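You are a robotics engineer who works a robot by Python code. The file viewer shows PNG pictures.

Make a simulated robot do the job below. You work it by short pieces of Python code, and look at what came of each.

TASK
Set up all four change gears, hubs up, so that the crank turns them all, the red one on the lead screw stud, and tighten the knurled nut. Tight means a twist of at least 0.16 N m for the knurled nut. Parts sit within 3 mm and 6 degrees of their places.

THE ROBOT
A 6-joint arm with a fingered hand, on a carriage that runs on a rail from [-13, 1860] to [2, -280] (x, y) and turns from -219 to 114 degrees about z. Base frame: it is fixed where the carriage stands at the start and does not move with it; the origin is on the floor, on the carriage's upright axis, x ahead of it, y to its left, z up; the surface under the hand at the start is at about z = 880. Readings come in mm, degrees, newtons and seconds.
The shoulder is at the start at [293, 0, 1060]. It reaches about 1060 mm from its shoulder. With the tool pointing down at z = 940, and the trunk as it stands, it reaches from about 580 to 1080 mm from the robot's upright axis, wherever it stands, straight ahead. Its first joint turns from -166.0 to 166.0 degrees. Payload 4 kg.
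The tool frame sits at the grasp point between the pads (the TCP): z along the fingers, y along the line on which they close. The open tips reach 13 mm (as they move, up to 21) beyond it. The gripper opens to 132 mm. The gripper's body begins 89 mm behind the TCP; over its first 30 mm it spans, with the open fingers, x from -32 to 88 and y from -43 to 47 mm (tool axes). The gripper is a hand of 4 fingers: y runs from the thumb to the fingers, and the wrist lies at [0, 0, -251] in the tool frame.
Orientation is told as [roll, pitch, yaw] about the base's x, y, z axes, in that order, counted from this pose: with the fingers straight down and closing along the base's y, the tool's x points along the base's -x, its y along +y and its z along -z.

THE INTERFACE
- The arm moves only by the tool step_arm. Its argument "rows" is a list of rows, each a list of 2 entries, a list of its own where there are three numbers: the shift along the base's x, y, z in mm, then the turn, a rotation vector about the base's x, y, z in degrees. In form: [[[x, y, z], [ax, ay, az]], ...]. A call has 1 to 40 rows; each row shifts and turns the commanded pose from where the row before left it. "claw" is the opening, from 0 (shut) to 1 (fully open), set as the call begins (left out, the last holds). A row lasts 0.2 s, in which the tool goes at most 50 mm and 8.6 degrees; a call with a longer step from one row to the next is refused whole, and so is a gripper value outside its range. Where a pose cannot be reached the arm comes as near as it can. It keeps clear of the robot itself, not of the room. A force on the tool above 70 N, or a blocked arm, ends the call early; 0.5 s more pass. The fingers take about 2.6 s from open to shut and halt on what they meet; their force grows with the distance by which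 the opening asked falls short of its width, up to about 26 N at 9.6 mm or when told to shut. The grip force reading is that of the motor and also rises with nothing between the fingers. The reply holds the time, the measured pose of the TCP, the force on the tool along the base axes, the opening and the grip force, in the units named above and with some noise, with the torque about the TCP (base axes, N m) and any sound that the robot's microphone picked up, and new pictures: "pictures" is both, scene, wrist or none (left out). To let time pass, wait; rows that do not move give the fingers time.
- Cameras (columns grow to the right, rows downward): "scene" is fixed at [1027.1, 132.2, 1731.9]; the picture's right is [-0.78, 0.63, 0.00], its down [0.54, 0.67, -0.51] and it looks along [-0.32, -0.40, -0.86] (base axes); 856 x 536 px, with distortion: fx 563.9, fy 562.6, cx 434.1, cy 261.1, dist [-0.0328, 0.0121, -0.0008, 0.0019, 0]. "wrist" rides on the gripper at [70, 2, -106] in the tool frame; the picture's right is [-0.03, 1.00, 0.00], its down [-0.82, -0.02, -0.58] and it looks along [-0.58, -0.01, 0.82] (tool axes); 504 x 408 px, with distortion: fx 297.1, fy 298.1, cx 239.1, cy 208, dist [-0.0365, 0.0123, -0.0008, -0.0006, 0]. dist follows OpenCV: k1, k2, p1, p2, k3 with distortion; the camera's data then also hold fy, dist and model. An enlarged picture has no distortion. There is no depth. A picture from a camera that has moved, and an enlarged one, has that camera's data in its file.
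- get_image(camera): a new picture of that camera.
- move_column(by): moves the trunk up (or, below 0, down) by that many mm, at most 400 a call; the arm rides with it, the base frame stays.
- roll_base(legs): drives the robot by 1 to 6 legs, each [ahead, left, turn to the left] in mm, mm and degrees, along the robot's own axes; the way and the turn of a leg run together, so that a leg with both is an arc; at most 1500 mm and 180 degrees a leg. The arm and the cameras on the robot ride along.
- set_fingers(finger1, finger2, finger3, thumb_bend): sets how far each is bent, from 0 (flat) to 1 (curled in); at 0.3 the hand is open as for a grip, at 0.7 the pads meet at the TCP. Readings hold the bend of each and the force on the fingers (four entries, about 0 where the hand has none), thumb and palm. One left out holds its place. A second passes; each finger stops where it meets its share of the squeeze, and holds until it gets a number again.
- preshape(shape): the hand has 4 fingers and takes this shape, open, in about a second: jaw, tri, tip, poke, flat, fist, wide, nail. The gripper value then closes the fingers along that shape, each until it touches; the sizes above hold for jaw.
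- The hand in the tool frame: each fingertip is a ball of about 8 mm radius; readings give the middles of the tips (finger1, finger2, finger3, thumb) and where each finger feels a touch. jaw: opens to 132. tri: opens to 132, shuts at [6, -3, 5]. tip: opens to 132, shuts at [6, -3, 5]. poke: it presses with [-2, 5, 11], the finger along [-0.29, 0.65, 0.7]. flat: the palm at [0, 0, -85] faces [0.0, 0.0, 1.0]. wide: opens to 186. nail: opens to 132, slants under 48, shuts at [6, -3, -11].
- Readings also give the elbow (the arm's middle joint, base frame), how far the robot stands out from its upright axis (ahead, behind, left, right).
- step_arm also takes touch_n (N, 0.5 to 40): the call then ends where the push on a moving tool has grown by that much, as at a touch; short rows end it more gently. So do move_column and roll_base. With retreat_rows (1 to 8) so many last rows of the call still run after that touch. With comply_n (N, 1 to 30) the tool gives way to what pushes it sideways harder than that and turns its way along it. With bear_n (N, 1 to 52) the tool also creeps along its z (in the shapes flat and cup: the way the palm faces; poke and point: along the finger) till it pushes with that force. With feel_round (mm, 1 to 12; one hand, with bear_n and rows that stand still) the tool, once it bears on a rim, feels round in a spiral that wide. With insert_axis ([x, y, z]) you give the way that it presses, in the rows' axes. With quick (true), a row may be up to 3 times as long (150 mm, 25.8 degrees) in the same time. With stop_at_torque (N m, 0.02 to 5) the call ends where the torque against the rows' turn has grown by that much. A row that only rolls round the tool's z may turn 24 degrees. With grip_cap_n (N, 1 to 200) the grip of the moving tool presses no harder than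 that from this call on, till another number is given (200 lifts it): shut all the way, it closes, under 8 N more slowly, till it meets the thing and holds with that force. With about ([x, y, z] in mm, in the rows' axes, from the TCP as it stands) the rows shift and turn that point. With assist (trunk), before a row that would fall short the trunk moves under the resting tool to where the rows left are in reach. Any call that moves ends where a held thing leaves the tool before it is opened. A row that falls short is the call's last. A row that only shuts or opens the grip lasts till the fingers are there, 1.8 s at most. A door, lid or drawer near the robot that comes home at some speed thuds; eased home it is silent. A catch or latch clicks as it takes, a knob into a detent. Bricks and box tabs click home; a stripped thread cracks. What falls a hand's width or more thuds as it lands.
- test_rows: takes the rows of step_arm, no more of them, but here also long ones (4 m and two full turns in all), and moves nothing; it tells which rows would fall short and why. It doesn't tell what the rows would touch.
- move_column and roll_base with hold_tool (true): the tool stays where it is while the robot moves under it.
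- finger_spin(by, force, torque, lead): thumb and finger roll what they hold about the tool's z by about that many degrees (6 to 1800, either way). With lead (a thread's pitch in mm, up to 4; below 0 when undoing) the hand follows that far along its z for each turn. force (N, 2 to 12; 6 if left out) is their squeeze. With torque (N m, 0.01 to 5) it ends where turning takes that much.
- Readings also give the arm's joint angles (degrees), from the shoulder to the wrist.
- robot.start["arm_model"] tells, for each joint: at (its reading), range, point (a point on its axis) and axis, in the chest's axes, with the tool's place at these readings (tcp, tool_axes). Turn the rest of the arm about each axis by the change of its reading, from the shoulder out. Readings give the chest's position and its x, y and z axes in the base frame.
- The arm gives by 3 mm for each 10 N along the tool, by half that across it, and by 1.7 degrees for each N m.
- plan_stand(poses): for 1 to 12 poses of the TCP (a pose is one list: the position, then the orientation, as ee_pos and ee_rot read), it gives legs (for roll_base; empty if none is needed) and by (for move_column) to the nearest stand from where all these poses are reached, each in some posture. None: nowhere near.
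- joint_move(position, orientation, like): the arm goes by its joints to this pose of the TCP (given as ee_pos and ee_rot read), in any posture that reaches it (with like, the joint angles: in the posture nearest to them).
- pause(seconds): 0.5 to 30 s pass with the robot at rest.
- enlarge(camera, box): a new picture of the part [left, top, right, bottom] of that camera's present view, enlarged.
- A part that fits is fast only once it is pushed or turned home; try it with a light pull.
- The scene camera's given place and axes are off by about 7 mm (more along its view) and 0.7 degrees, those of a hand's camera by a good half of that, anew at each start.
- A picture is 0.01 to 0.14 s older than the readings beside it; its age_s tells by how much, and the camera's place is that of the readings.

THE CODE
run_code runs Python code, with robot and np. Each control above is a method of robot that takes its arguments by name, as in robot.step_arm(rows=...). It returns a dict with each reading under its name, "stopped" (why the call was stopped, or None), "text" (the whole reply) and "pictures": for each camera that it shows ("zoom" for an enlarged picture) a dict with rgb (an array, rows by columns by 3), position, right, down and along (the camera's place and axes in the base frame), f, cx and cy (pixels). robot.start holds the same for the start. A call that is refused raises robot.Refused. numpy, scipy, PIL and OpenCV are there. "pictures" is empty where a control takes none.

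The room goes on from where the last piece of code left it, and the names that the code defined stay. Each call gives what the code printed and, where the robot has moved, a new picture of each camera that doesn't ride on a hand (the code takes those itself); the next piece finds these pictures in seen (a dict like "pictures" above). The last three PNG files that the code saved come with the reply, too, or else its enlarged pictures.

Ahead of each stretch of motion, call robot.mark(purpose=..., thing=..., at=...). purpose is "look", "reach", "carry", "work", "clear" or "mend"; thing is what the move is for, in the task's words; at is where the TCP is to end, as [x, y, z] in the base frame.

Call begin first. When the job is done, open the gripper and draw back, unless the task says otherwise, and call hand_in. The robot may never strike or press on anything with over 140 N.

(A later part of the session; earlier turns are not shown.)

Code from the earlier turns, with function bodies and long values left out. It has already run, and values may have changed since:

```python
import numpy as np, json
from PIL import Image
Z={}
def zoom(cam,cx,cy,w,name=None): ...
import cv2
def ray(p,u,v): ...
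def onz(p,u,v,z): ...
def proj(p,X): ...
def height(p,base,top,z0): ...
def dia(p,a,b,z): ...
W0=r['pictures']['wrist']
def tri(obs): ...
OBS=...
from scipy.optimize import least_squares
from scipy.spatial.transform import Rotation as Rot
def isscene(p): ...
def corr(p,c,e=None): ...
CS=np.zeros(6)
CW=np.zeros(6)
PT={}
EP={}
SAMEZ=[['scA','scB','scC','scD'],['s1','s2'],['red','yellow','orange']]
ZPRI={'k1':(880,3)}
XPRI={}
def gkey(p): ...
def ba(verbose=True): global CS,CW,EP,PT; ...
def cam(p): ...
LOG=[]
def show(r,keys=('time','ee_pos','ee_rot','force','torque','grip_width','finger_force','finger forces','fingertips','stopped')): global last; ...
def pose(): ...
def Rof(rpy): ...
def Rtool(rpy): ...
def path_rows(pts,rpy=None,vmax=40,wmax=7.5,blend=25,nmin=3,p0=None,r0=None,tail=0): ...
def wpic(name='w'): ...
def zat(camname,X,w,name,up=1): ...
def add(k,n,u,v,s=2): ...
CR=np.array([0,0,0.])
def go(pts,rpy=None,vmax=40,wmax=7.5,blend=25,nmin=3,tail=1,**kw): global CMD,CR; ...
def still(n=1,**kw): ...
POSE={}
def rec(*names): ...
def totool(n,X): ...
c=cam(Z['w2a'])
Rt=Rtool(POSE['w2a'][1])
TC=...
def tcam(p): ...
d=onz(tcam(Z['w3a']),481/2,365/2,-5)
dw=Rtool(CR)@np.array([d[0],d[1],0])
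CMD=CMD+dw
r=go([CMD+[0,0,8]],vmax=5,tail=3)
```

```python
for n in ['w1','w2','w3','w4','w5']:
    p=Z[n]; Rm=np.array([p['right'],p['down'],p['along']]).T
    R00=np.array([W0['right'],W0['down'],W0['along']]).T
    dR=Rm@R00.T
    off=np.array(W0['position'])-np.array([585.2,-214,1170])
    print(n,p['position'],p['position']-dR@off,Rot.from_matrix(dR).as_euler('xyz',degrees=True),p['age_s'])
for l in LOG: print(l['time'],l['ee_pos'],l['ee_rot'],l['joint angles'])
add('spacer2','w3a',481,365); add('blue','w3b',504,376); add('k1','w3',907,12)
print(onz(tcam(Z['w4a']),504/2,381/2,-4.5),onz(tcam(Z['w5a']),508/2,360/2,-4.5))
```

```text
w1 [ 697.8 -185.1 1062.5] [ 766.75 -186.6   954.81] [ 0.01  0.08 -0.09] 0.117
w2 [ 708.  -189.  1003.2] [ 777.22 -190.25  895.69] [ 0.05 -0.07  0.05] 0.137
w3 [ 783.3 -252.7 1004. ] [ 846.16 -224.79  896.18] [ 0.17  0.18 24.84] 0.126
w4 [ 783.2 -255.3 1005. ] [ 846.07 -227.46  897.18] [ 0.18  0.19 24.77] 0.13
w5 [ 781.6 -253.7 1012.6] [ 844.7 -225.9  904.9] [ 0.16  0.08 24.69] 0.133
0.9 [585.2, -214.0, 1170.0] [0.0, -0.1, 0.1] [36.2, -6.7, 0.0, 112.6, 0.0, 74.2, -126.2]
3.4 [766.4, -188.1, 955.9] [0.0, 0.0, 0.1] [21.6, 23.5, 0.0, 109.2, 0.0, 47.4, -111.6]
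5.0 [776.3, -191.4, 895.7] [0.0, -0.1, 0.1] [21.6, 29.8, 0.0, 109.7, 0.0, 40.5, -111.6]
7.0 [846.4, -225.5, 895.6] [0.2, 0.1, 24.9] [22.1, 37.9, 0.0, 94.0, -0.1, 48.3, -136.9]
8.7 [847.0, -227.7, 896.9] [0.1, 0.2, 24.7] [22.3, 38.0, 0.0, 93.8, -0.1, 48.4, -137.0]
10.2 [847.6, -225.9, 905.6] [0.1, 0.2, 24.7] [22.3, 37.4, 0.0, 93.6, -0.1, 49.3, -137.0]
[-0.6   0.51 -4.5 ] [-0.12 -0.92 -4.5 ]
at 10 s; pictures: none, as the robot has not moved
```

```python
s4=PT['s4']
robot.mark(purpose='carry',thing='spacer',at=[s4[0],s4[1],910])
tx=Rtool(CR)[:,0]
H=np.array([s4[0],s4[1],977])-tx*28
r=go([CMD+[-15,-5,72],H],vmax=36,blend=45,tail=2)
wpic('w6'); zat('wrist',s4,130,'w6a'); zat('wrist',CMD+[0,0,4.5],130,'w6b')
print(proj(cam(Z['w6a']),s4)*2)
```

```text
time: 12.9 | ee_pos: [655.7, -285.7, 977.0] | ee_rot: [0.1, 0.2, 24.7] | force: [0.2, 0.2, -0.6] | torque: [-0.01, 0.01, -0.03] | grip_width: 0.0 | finger_force: 14.6 | finger forces: [0.0, 0.0, 0.0, 0.0, 0.0, 0.0] | fingertips: [[18.0, 4.3, 5.1], [-18.0, 2.4, 3.9], [-17.9, -4.0, 4.9], [18.8, -2.5, 4.5]] | stopped: None
   >> mean force: [-0.01, 0.18, -0.84] / joints allow a turn about the tool's z of: [320.0, -20.0]
[[507.57 417.05]]
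at 13 s; pictures: scene, w6.png, w6a.png, w6b.png
```

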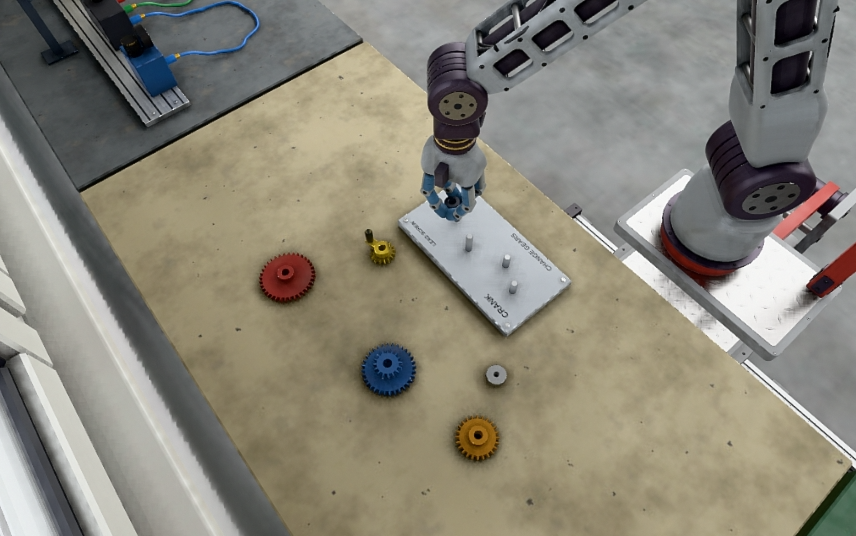

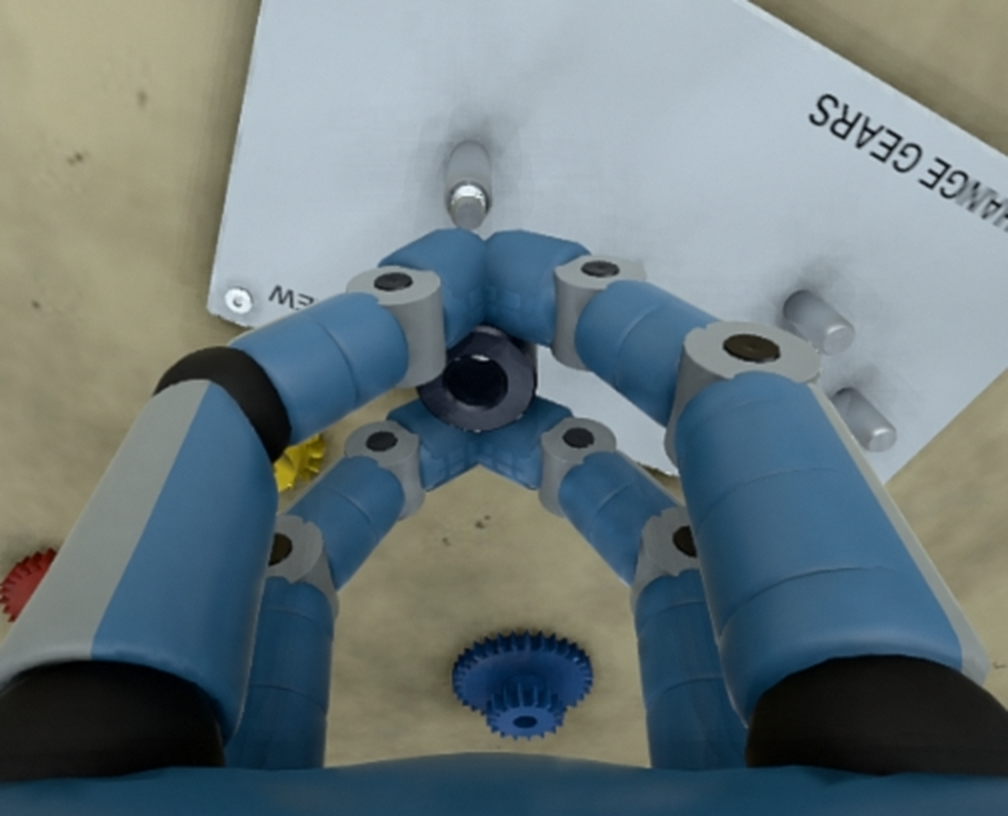

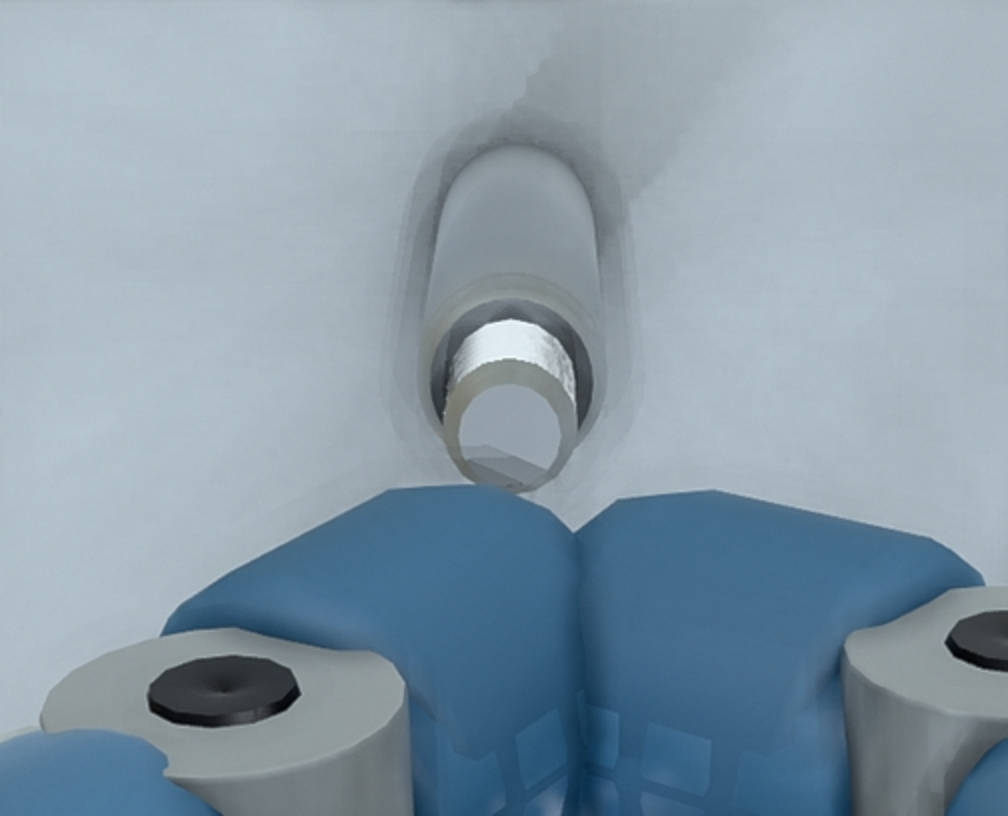

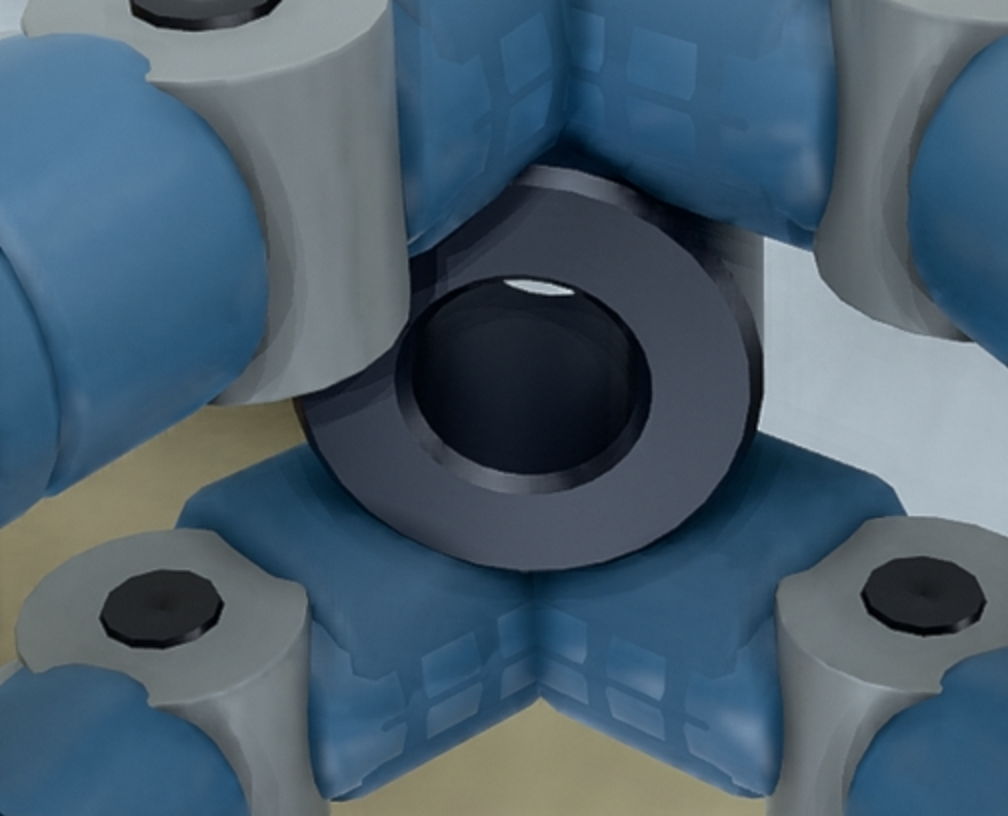

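```python
import inspect
add('s4','w6a',510,434)
zat('wrist',(PT['s1']+PT['s2'])/2,130,'w6c'); zat('wrist',PT['scB'],90,'w6d'); zat('wrist',PT['blue'],100,'w6e')
for n,ks in dict(w6c=['s1','s2'],w6d=['scB'],w6e=['blue']).items():
    for k in ks: print(n,k,proj(cam(Z[n]),PT[k])*2)
```

```text
w6c s1 [[584.74 593.37]]
w6c s2 [[415.26 212.85]]
w6d scB [[517.33 413.35]]
w6e blue [[509.61 405.14]]
at 13 s; pictures: w6c.png, w6d.png, w6e.png
```

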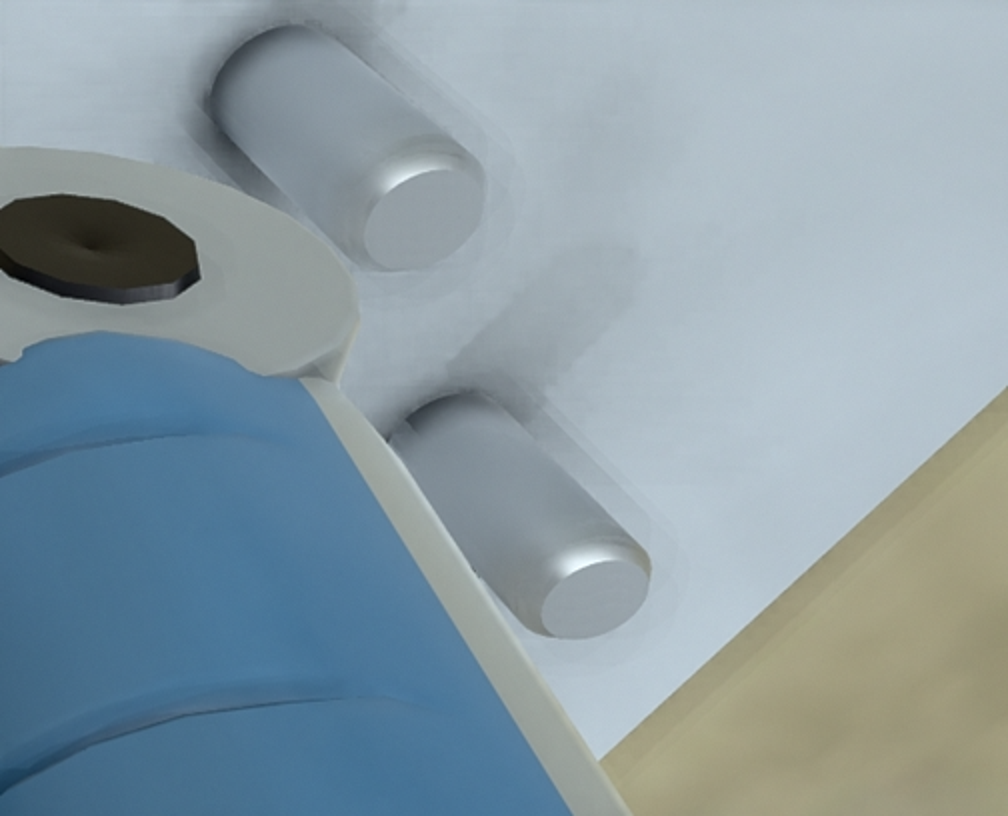

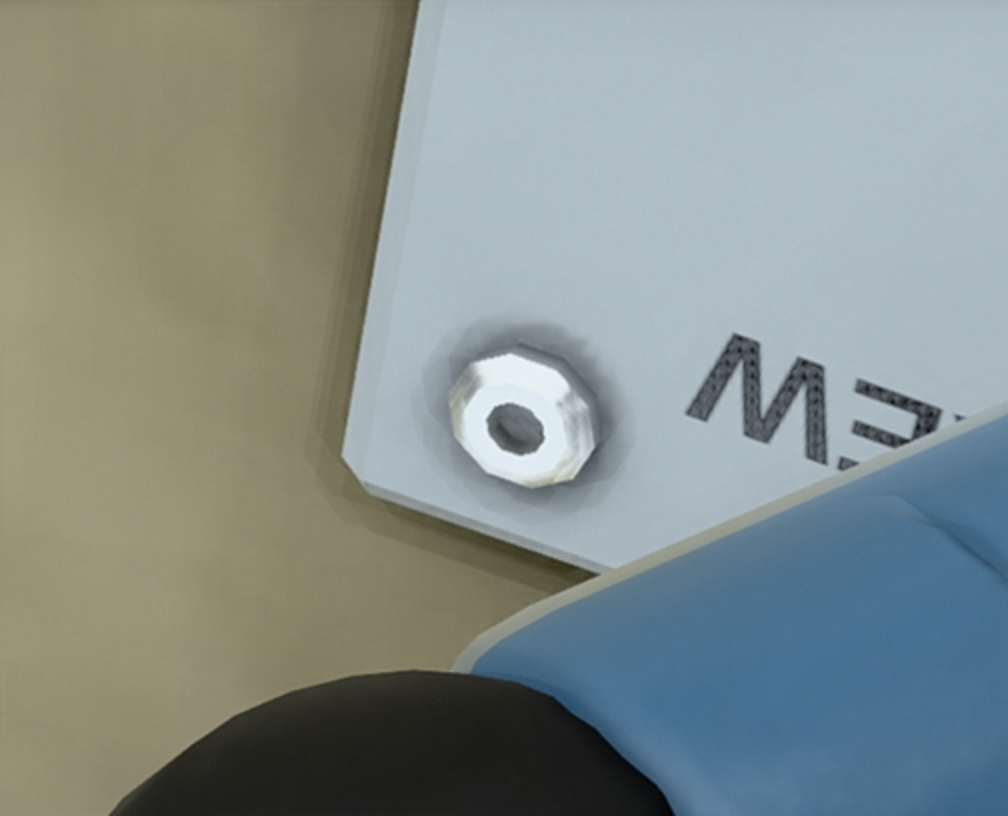

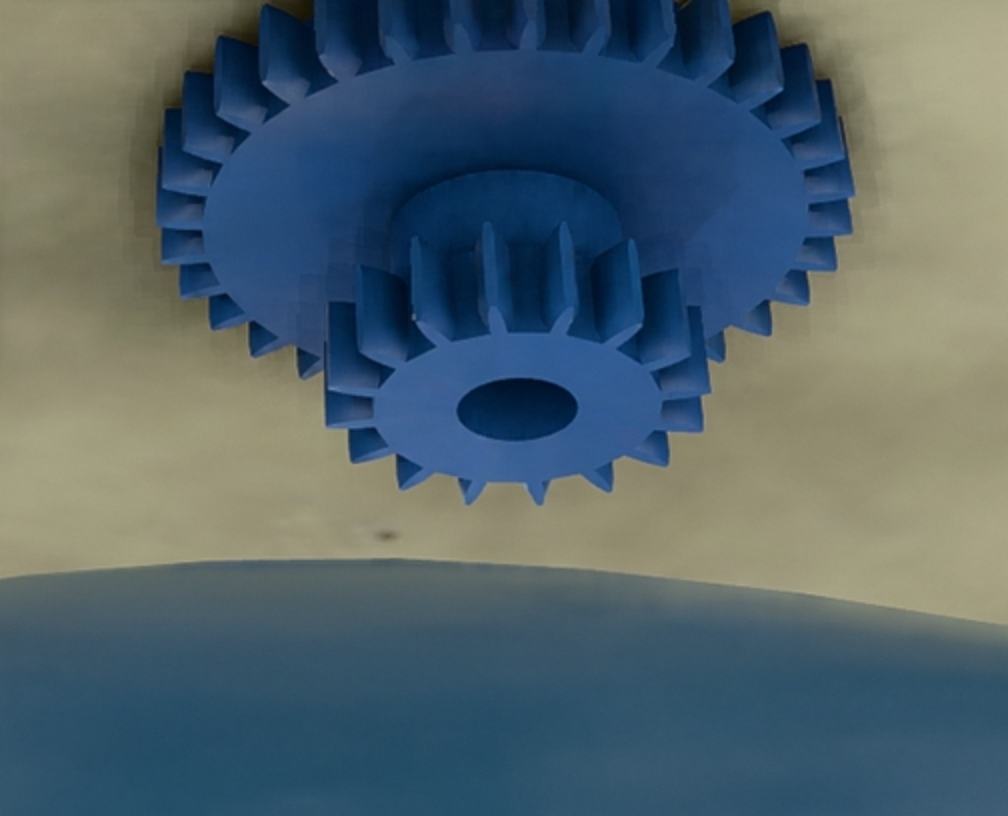

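```python
add('s1','w6c',594.5,599); add('s2','w6c',423.5,219); add('scB','w6d',516,429); add('blue','w6e',517.5,409)
PS=np.array([.7,.7,.7,.1,.1,.1])
def ba(verbose=True):
    global CS,CW,PT,EP
    names=[k for k in OBS if len(OBS[k])>1 or k in ZPRI or any(k in g for g in SAMEZ)]
    groups=sorted({gkey(Z[n]) for k in names for n,_,_ in OBS[k] if not isscene(Z[n])})
    x0=np.concatenate([CS,CW]+[PT[k] if k in PT else (tri([(Z[n],(u,v)) for n,u,v in OBS[k]])[0] if len(OBS[k])>1 else onz(Z[OBS[k][0][0]],*OBS[k][0][1:],900)) for k in names]+[EP.get(g,np.zeros(6)) for g in groups])
    def f(x,rep=False):
        cs,cw=x[:6],x[6:12];P={k:x[12+3*i:15+3*i] for i,k in enumerate(names)}
        E={g:x[12+3*len(names)+6*i:][:6] for i,g in enumerate(groups)}
        r=[cs[:3]/np.array([4,4,7]),cs[3:]/.5,cw[:3]/2.5,cw[3:]/.3]+[e/PS for e in E.values()]
        C={}
        for k in names:
            for n,u,v in OBS[k]:
                if n not in C: C[n]=corr(Z[n],cs) if isscene(Z[n]) else corr(Z[n],cw,E[gkey(Z[n])])
                e=proj(C[n],P[k])[0]-(u,v); r.append(e/1.0)
                if rep and np.abs(e).max()>1.8: print('  res',k,n,e)
        for g in SAMEZ:
            g=[k for k in g if k in P]
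            if len(g)>1: z=np.array([P[k][2] for k in g]); r.append((z-z.mean())/.15)
        for k,(z,s) in ZPRI.items(): r.append([(P[k][2]-z)/s])
        for k,(X,s) in XPRI.items(): r.append((P[k]-X)/np.array(s))
        if rep: return P,E
        return np.concatenate(r)
    s=least_squares(f,x0,loss='soft_l1',f_scale=2)
    CS,CW=s.x[:6],s.x[6:12];PT,EP=f(s.x,True)
    print('cost',round(s.cost,1),'CS',CS,'CW',CW)
    if verbose:
        print('; '.join(f'{k} {PT[k]}' for k in names))
        print([round(float(np.linalg.norm((PT[f's{i}']-PT[f's{i+1}'])[:2])),2) for i in (1,2,3)])
ba()
zt=PT['spacer2'][2]+(977-897)
c=cam(Z['w6b'])
for z in (zt,zt-.5,zt-1):
    top=onz(c,524/2,384/2,z); print(z,top,top-CMD,dia(c,(395/2,386/2),(653/2,382/2),z))
c4=cam(Z['w3a']); print('ref dia',dia(c4,(341/2,366/2),(622/2,364/2),PT['spacer2'][2]), 'spacer2 vs CMD at grasp',PT['spacer2']-[846.07,-228.27,897])
```

```text
cost 17.0 CS [ 0.69 -0.35  8.61 -0.09 -0.38  0.06] CW [-0.27  1.68 -0.89  0.1   0.12  0.06]
s1 [ 653.85 -129.42  922.04]; s2 [ 629.08 -173.    922.04]; s3 [ 656.33 -237.95  934.41]; s4 [ 631.9  -298.16  950.81]; scA [ 576.38 -354.9   897.11]; scB [ 704.9  -353.89  897.1 ]; scC [702.86 -89.5  897.1 ]; scD [574.63 -90.72 897.08]; spacer [ 774.44 -190.93  900.19]; nut [770.66 -39.72 892.45]; blue [ 892.43 -153.56  910.56]; orange [854.78  12.5  900.65]; k1 [ 753.66 -179.78  878.68]; yellow [ 773.02 -331.29  900.61]; red [ 928.42 -395.78  900.64]; handle [ 780.09 -356.59  928.78]; spacer2 [ 846.16 -227.25  900.12]
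[50.13, 70.44, 64.98]
980.1242792128869 [ 655.41 -286.25  980.12] [-1.12 -0.37  3.12] 14.019109510079169
979.6242792128869 [ 655.69 -286.13  979.62] [-0.83 -0.24  2.62] 14.085058880218794
979.1242792128869 [ 655.97 -286.01  979.12] [-0.55 -0.12  2.12] 14.15100825035847
ref dia 14.14530803981861 spacer2 vs CMD at grasp [0.09 1.02 3.12]
at 13 s; pictures: none, as the robot has not moved
```

```python
T=CMD+np.array([-23.65,-12.95,0])
robot.mark(purpose='carry',thing='spacer',at=[T[0],T[1],914])
r=go([[T[0],T[1],977],[T[0],T[1],971]],vmax=12,blend=5,tail=0)
r=go([[T[0],T[1],913.5]],vmax=5,touch_n=4,tail=0)
wpic('w7'); zat('wrist',CMD+[0,0,4],150,'w7a'); zat('scene',CMD,110,'hand');
```

```text
time: 14.2 | ee_pos: [634.6, -300.2, 970.2] | ee_rot: [0.1, 0.2, 24.7] | force: [-0.6, 0.0, -0.4] | torque: [0.0, -0.05, 0.0] | grip_width: 0.0 | finger_force: 13.8 | finger forces: [0.0, 0.0, 0.1, 0.1, 0.1, 0.0] | fingertips: [[18.0, 4.3, 5.1], [-18.0, 2.4, 3.9], [-17.9, -4.0, 4.9], [18.8, -2.5, 4.5]] | stopped: None
   >> joints allow a turn about the tool's z of: [320.0, -10.0]
time: 16.5 | ee_pos: [634.3, -297.7, 942.4] | ee_rot: [0.1, 0.2, 24.7] | force: [1.7, 2.2, -0.5] | torque: [-0.01, 0.0, 0.0] | grip_width: 0.0 | finger_force: 13.6 | finger forces: [0.1, 0.1, 0.0, 0.1, 0.0, 0.0] | fingertips: [[18.0, 4.3, 5.1], [-18.0, 2.4, 3.9], [-17.9, -4.0, 4.9], [19.0, -2.6, 3.3]] | stopped: stopped in row 9: the force on the tool changed by as much as was asked; the commanded pose now lies on the row's line, as far along as the tool got
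   >> joints allow a turn about the tool's z of: [320.0, -10.0] / stopped in row 9: the force on the tool changed by as much as was asked; the commanded pose now lies on the row's line, as far along as the tool got
at 16 s; pictures: scene, w7.png, w7a.png, hand.png
```

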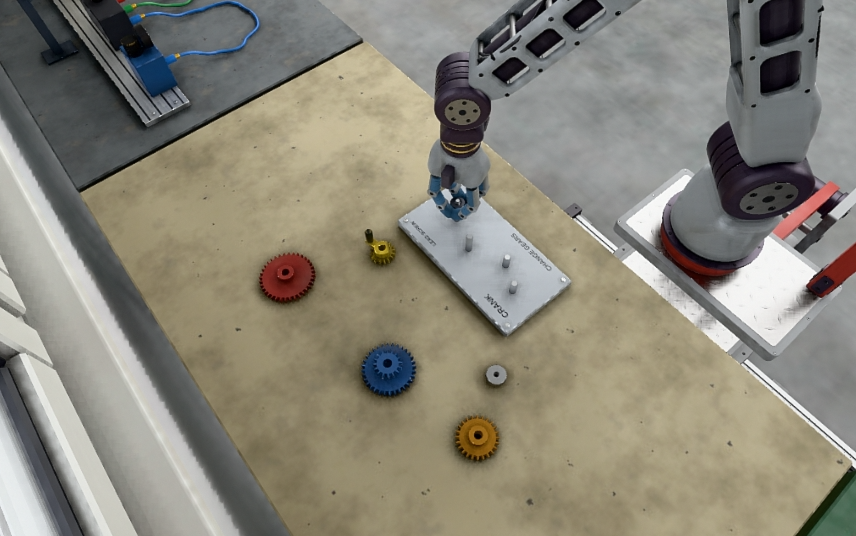

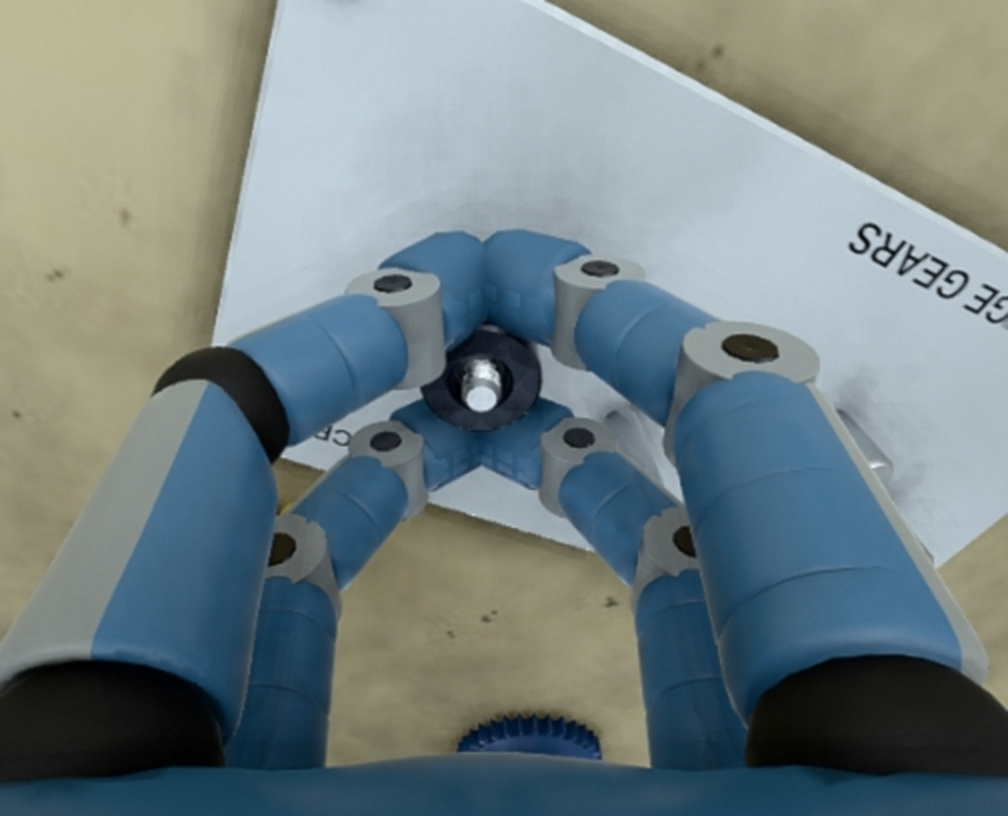

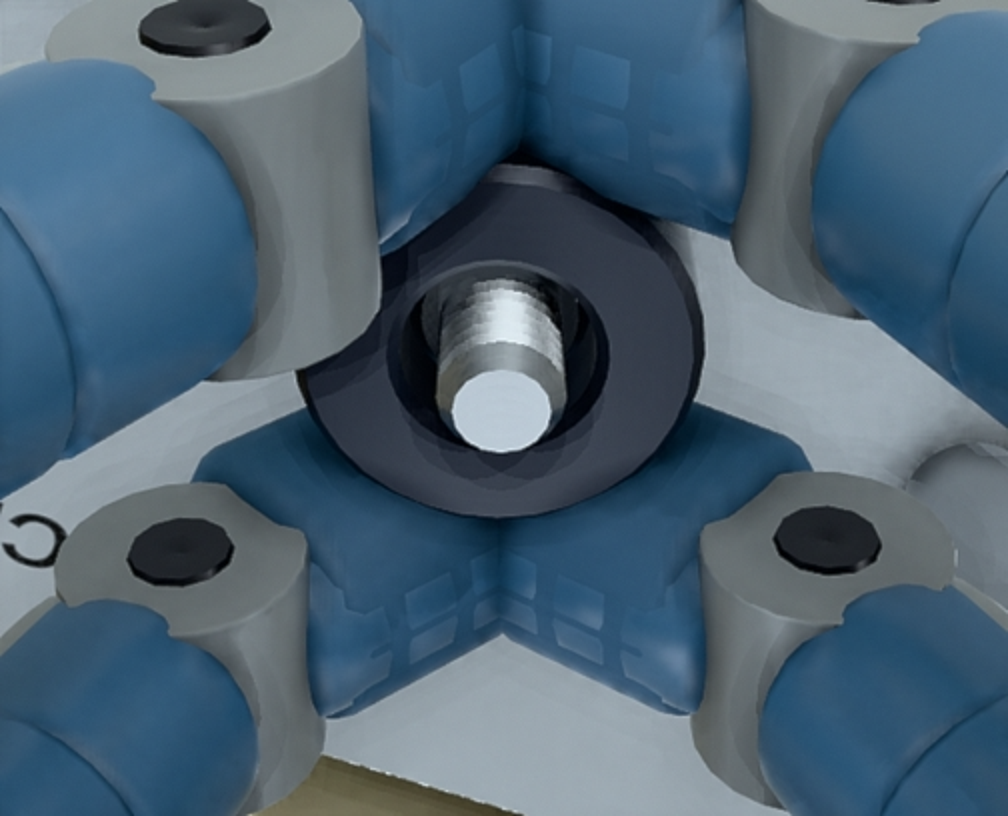

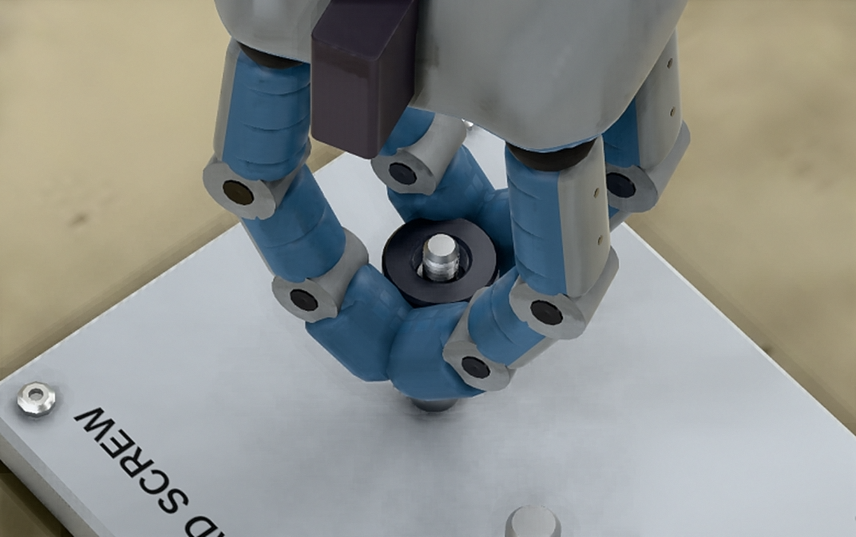

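```python
def go(pts,rpy=None,vmax=40,wmax=7.5,blend=25,nmin=3,tail=1,**kw):
    global CMD,CR
    rows=path_rows(pts,rpy,vmax,wmax,blend,nmin,p0=CMD,r0=CR,tail=tail)
    r=show(robot.step_arm(rows=rows,**kw))
    if any(k in kw for k in('bear_n','comply_n')):
        CMD,CR=pose()
    elif r['stopped']:
        P=CMD+np.r_[[[0,0,0]],np.cumsum([x[0] for x in rows],0)]
        t=np.linspace(0,len(P)-1,1000); D=np.stack([np.interp(t,np.arange(len(P)),P[:,k]) for k in range(3)],1)
        i=np.linalg.norm(D-pose()[0],axis=1).argmin(); CMD=D[i]
        if rpy is not None:
            A=np.r_[[[0,0,0]],np.cumsum([x[1] for x in rows],0)]
            rv=[np.interp(t[i],np.arange(len(P)),A[:,k]) for k in range(3)]
            CR=(Rot.from_rotvec(rv,degrees=True)*Rof(CR)).as_euler('xyz',degrees=True)
    else:
        CMD=np.array(pts[-1],float)
        if rpy is not None: CR=np.array(rpy,float)
    return r
CMD=np.array([T[0],T[1],942.4]); CR=np.array([0,0,25.])
r=go([[T[0]+.3,T[1]+.5,938],[T[0]+.3,T[1]+.5,913.5]],vmax=5,blend=2,touch_n=7,tail=0)
print(CMD)
wpic('w8'); zat('scene',CMD,110,'hand');
```

```text
time: 18.6 | ee_pos: [633.5, -299.0, 914.5] | ee_rot: [0.1, 0.2, 24.7] | force: [2.0, 1.2, -0.2] | torque: [-0.03, 0.01, 0.05] | grip_width: 0.0 | finger_force: 14.3 | finger forces: [0.0, 4.9, 5.3, 0.0, 0.0, 0.2] | fingertips: [[18.0, 4.3, 5.1], [-18.0, 2.4, 3.9], [-17.9, -4.0, 4.9], [18.4, -2.6, 4.6]] | stopped: None
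   >> touch: [-, [-13.7, 0.9, 3.9], [-11.8, -1.4, 5.1], -] / joints allow a turn about the tool's z of: [320.0, -10.0]
[ 633.17 -298.33  913.5 ]
at 19 s; pictures: scene, w8.png, hand.png
```

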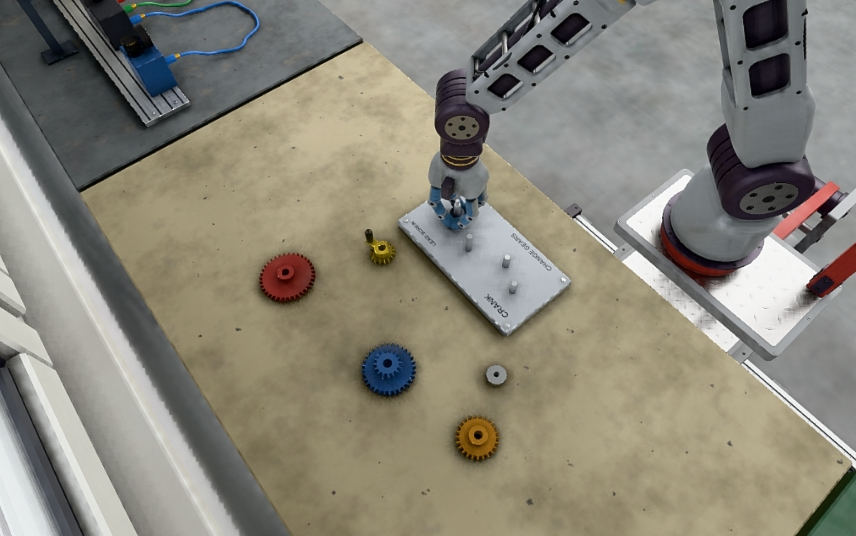

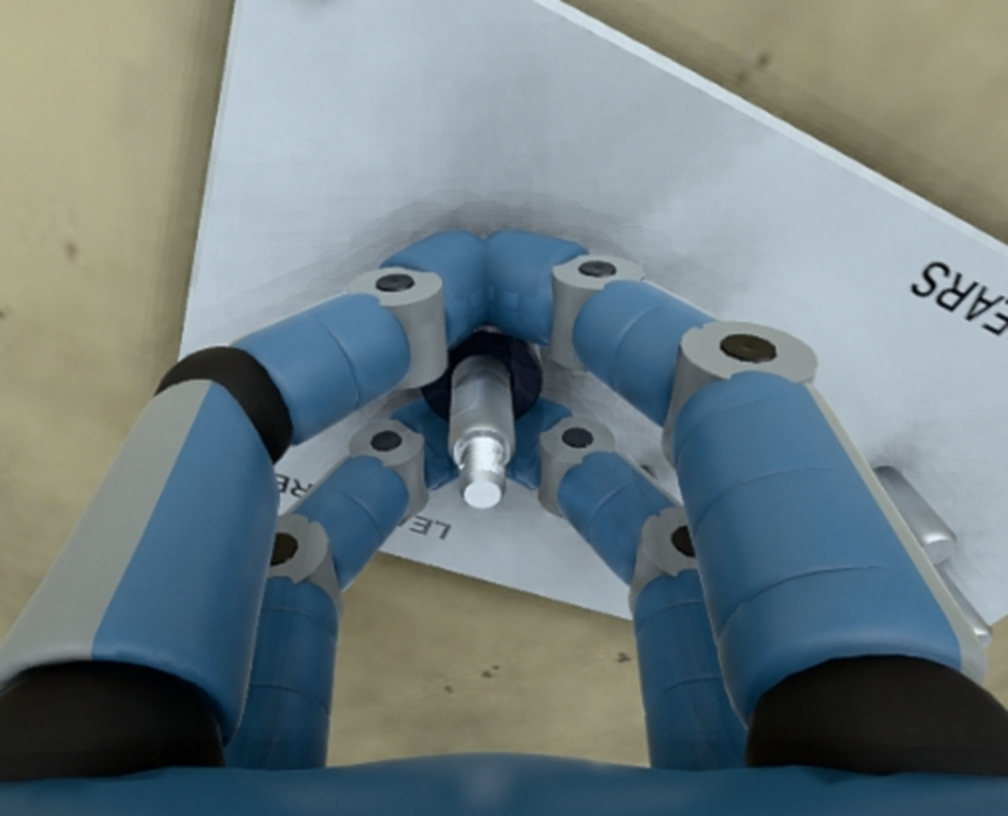

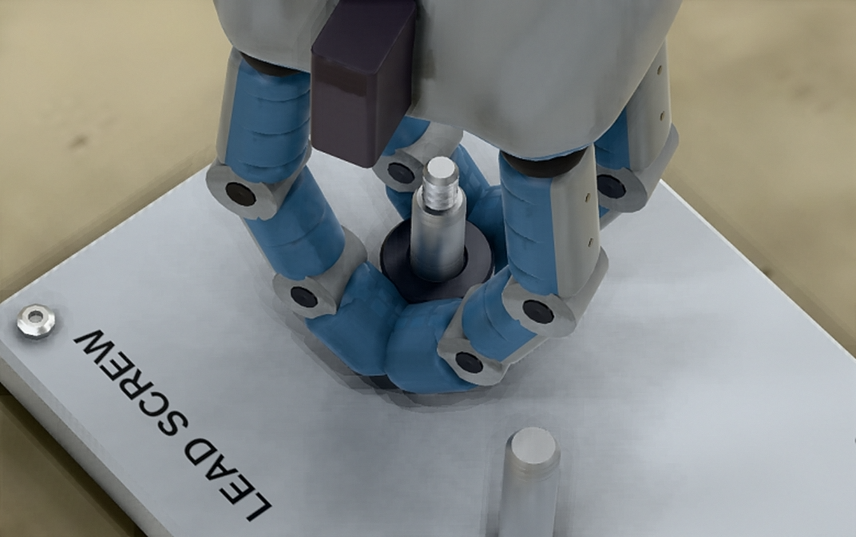

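```python
from scipy.ndimage import map_coordinates
def rectify(p,C,z,half=55,n=770,c=None):
    c=c or cam(p); g=np.linspace(-half,half,n)
    # picture: right = +x, up = +y
    X=np.stack([C[0]+g[None,:]+0*g[:,None],C[1]-g[:,None]+0*g[None,:],np.full((n,n),z)],-1)
    uv=proj(c,X.reshape(-1,3)).reshape(n,n,2).astype(np.float32)
    return cv2.remap(p['rgb'],uv[...,0],uv[...,1],cv2.INTER_CUBIC)
def phase(p,C,z,N,r0,r1,rref,c=None,sel=None):
    c=c or cam(p); th=np.radians(np.arange(0,360,.25)); im=p['rgb'].astype(float)
    def samp(r):
        uv=proj(c,np.stack([C[0]+r*np.cos(th),C[1]+r*np.sin(th),z+0*th],1))
        return np.stack([map_coordinates(im[...,k],[uv[:,1],uv[:,0]],order=1) for k in range(3)],1)
    ref=samp(rref); s=np.mean([np.exp(-np.linalg.norm(samp(r)-ref,axis=1)**2/(2*9**2)) for r in np.linspace(r0,r1,7)],0)
    if sel is not None: s=s*sel(np.degrees(th))
    F=(s*np.exp(1j*N*th)).sum(); return np.degrees(np.angle(F))/N%(360/N),abs(F)/s.sum()
def overlay(img,half,items):
    img=img.copy(); n=img.shape[0]; k=(n-1)/(2*half)
    for (dx,dy),N,ph,R in items:
        cv2.circle(img,(int(round(n/2+dx*k)),int(round(n/2-dy*k))),2,(255,255,255),-1)
        for i in range(N):
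            a=np.radians(ph+360*i/N); cv2.circle(img,(int(round((n-1)/2+(dx+R*np.cos(a))*k)),int(round((n-1)/2-(dy+R*np.sin(a))*k))),2,(255,0,255),-1)
    return img
B=PT['blue']
pb=phase(Z['blue'],B,B[2],16,17.8,20.5,15.5); pB=phase(Z['blue'],B,B[2]-22,32,37.8,40.5,35.5); print(pb,pB)
Image.fromarray(np.hstack([overlay(rectify(Z['blue'],B,B[2]),55,[((0,0),16,pb[0],22.5)]),overlay(rectify(Z['blue'],B,B[2]-22),55,[((0,0),32,pB[0],42.5)])])).save('rect.png')
yb=min([pb[0]+11.25*i for i in range(-1,5)],key=lambda a:abs(a-22)); print('yaw',yb)
r=go([CMD+[0,0,-1.5]],vmax=1,nmin=2,touch_n=3,tail=0)
robot.mark(purpose='clear',thing='spacer',at=[CMD[0],CMD[1],970])
r=still(3,claw=0.40)
robot.mark(purpose='reach',thing='blue gear',at=[B[0],B[1],911])
r=go([[CMD[0],CMD[1],985],[B[0]-1,B[1]-.5,975],[B[0],B[1],940]],[0,0,yb],vmax=45,blend=30,tail=2)
wpic('w9'); zat('wrist',B,200,'w9a'); print(proj(cam(Z['w9a']),B)*2)
```

```text
(np.float64(10.505387792449456), np.float64(0.9231273101795133)) (np.float64(10.540043399511744), np.float64(0.9054253304473245))
yaw 21.755387792449454
time: 19.3 | ee_pos: [633.6, -298.9, 914.4] | ee_rot: [0.1, 0.2, 24.7] | force: [0.8, 1.0, 0.0] | torque: [-0.03, -0.01, -0.04] | grip_width: 0.0 | finger_force: 13.9 | finger forces: [0.0, 0.1, 0.0, 0.0, 0.0, 0.0] | fingertips: [[18.0, 4.3, 5.1], [-18.3, 2.2, 3.5], [-17.9, -4.0, 4.9], [18.4, -2.6, 4.6]] | stopped: stopped in row 1: the force on the tool changed by as much as was asked; the commanded pose now lies on the row's line, as far along as the tool got
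   >> joints allow a turn about the tool's z of: [320.0, -10.0] / stopped in row 1: the force on the tool changed by as much as was asked; the commanded pose now lies on the row's line, as far along as the tool got
time: 20.6 | ee_pos: [633.5, -299.0, 914.4] | ee_rot: [0.1, 0.2, 24.7] | force: [0.3, 0.7, 0.0] | torque: [-0.02, -0.01, 0.01] | grip_width: 53.0 | finger_force: 0.0 | finger forces: [0.0, 0.0, 0.0, 0.0, 0.0, 0.1] | fingertips: [[18.0, 35.7, 5.2], [-18.2, 34.8, 4.7], [-18.4, -35.6, 4.7], [19.1, -33.4, 5.2]] | stopped: None
   >> mean force: [0.4, -0.07, -0.04] / joints allow a turn about the tool's z of: [320.0, -10.0]
time: 23.3 | ee_pos: [892.4, -154.1, 941.0] | ee_rot: [-0.1, 0.3, 21.6] | force: [1.3, -0.3, 0.9] | torque: [-0.01, 0.03, 0.04] | grip_width: 53.0 | finger_force: 0.0 | finger forces: [0.0, 0.0, 0.0, 0.1, 0.0, 0.1] | fingertips: [[18.0, 35.7, 5.2], [-18.2, 34.8, 4.7], [-18.4, -35.6, 4.7], [19.1, -33.4, 5.2]] | stopped: None
   >> mean force: [0.31, -0.02, -0.07] / joints allow a turn about the tool's z of: [290.0, -40.0]
[[504.94 412.01]]
at 23 s; pictures: scene, rect.png, w9.png, w9a.png
```

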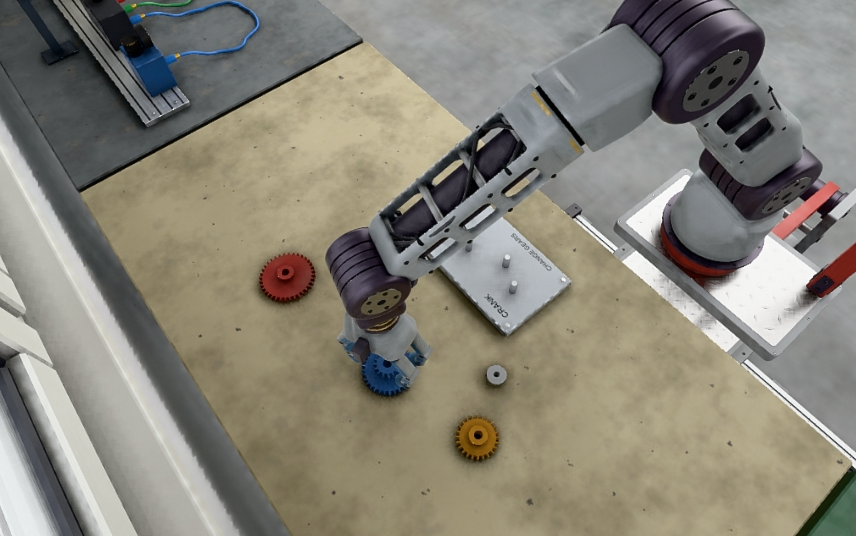

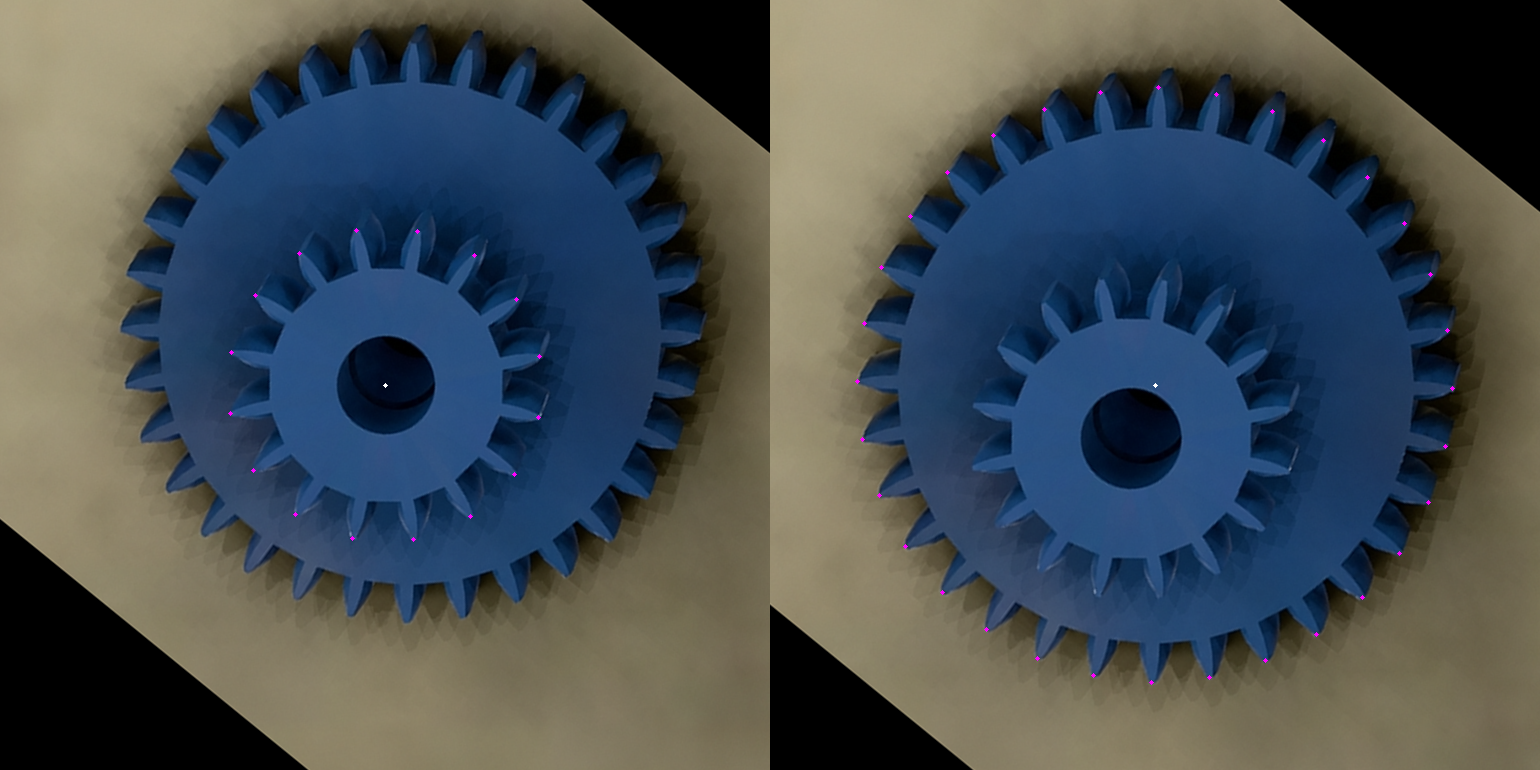

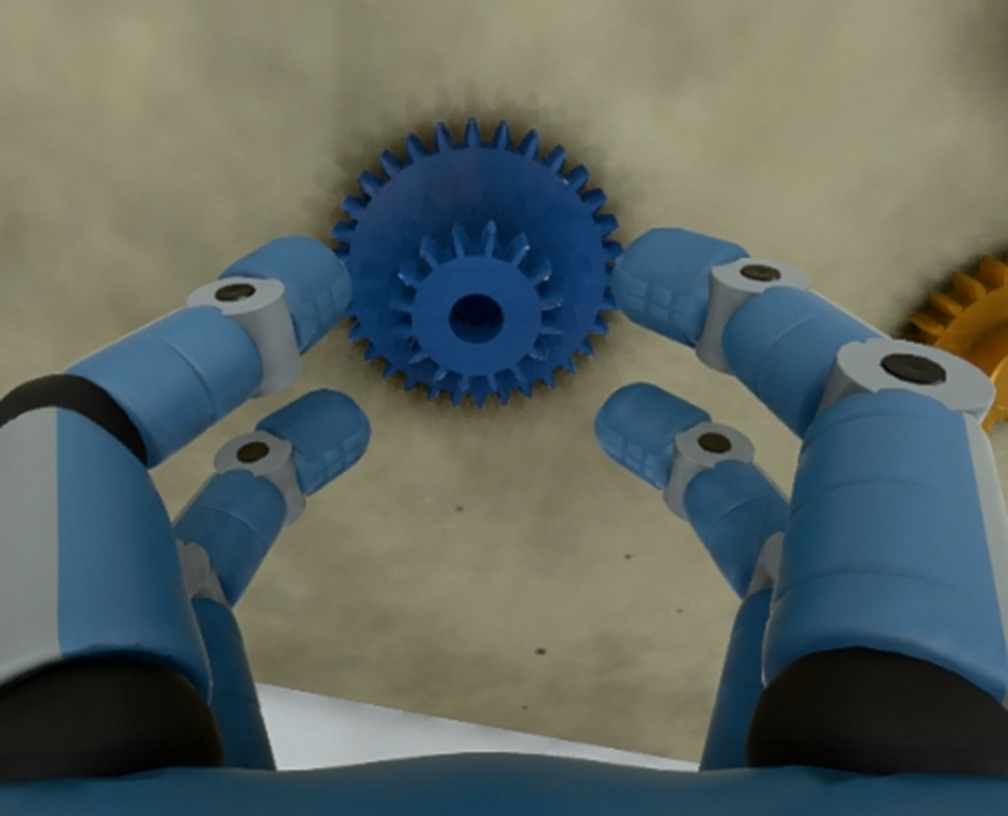

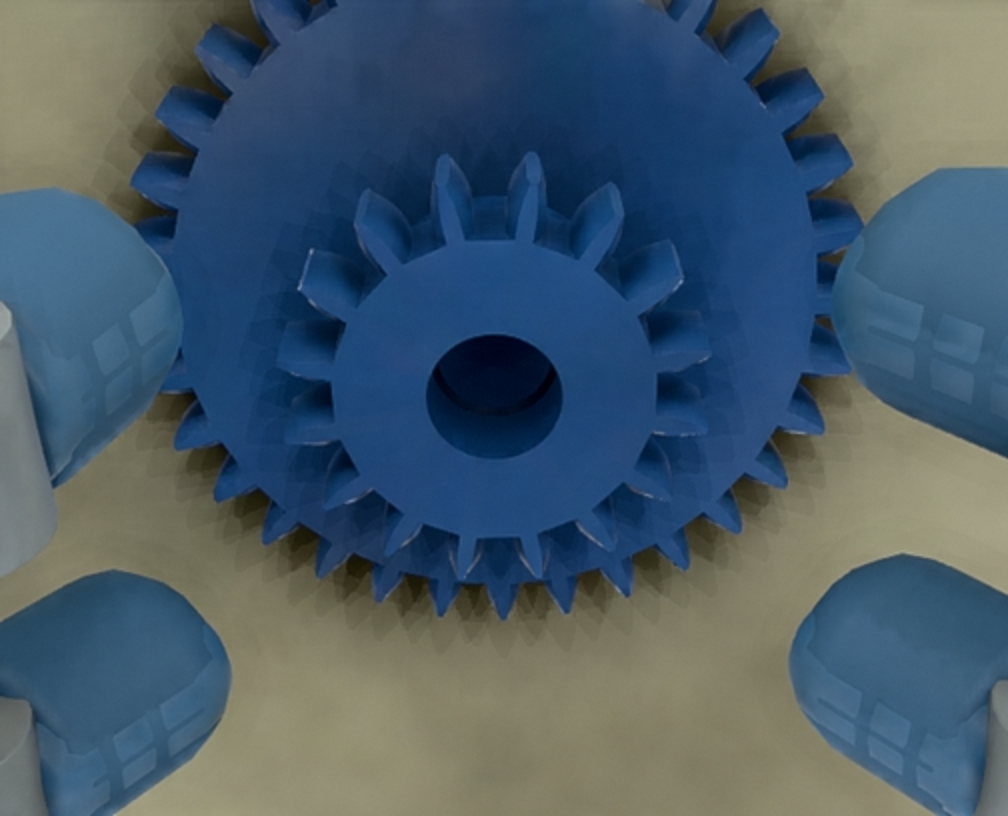

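```python
add('blue','w9a',495,397); ba(False)
for n,P,yw in [('w2',[775.9,-191.9,896.1],0),('w3',[845.8,-225.4,897],25),('w6',H,25),('w9',CMD,yb)]:
    c=cam(Z[n]); Rt=Rtool([0,0,yw]); print(n,(c['position']-P)@Rt, np.round(c['along']@Rt,4),np.round(c['right']@Rt,4))
print(TC)
d=onz(tcam(Z['w9a']),495/2,397/2,940-PT['blue'][2]-1.2); print('blue in tool',d, dia(tcam(Z['w9a']),(427/2,398/2),(563/2,396/2),d[2]))
dw=Rtool(CR)@np.array([d[0],d[1],0]); print(dw)
```

```text
cost 18.6 CS [ 0.28 -0.32 10.2  -0.08 -0.37  0.12] CW [-0.33  2.31 -0.46  0.14  0.08  0.11]
w2 [  66.66    1.21 -108.56] [-0.58 -0.01  0.82] [-0.03  1.   -0.  ]
w3 [  66.19    1.24 -109.77] [-0.57 -0.01  0.82] [-0.03  1.   -0.01]
w6 [  66.27    1.91 -109.43] [-0.57 -0.01  0.82] [-0.03  1.   -0.01]
w9 [  67.24    1.34 -110.9 ] [-0.57 -0.01  0.82] [-0.03  1.   -0.  ]
{'position': array([  65.96,    0.56, -109.04]), 'right': array([-0.02,  1.  , -0.  ]), 'down': array([-0.82, -0.02, -0.58]), 'along': array([-0.58, -0.01,  0.82])}
blue in tool [-0.77 -1.03 28.11] 13.803933728982168
[ 1.09 -0.67  0.  ]
at 23 s; pictures: none, as the robot has not moved
```

```python
G=CMD+np.array([1.4,-.55,0]); G[2]=909.7
robot.mark(purpose='reach',thing='blue gear',at=list(G))
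r=go([G+[0,0,15],G],vmax=14,blend=6,tail=0)
r=still(5,claw=0,grip_cap_n=20)
wpic('w10'); zat('wrist',PT['blue'],200,'w10a'); zat('scene',PT['blue'],110,'hand');
```

```text
time: 24.5 | ee_pos: [893.9, -154.5, 910.1] | ee_rot: [-0.1, 0.3, 21.6] | force: [-0.3, 0.4, 0.4] | torque: [0.01, 0.04, 0.01] | grip_width: 53.0 | finger_force: 0.1 | finger forces: [0.0, 0.0, 0.0, 0.0, 0.0, 0.0] | fingertips: [[18.0, 35.7, 5.2], [-18.2, 34.8, 4.7], [-18.4, -35.6, 4.7], [19.1, -33.4, 5.2]] | stopped: None
   >> joints allow a turn about the tool's z of: [290.0, -40.0]
time: 27.2 | ee_pos: [893.8, -154.5, 909.8] | ee_rot: [-0.1, 0.3, 21.6] | force: [-0.1, 0.2, -0.1] | torque: [-0.03, -0.03, 0.01] | grip_width: 24.1 | finger_force: 19.8 | finger forces: [22.3, 21.0, 16.5, 0.1, 19.3, 0.0] | fingertips: [[17.8, 18.0, 4.2], [-17.6, 18.0, 4.1], [-17.5, -17.7, 4.1], [17.7, -17.1, 3.8]] | stopped: None
   >> mean force: [0.1, -0.4, -0.13] / touch: [[16.8, 16.6, 4.2], [-16.4, 14.6, 3.5], [-16.8, -12.8, 3.7], [17.9, -12.4, 4.5]] / joints allow a turn about the tool's z of: [290.0, -40.0]
at 27 s; pictures: scene, w10.png, w10a.png, hand.png
```

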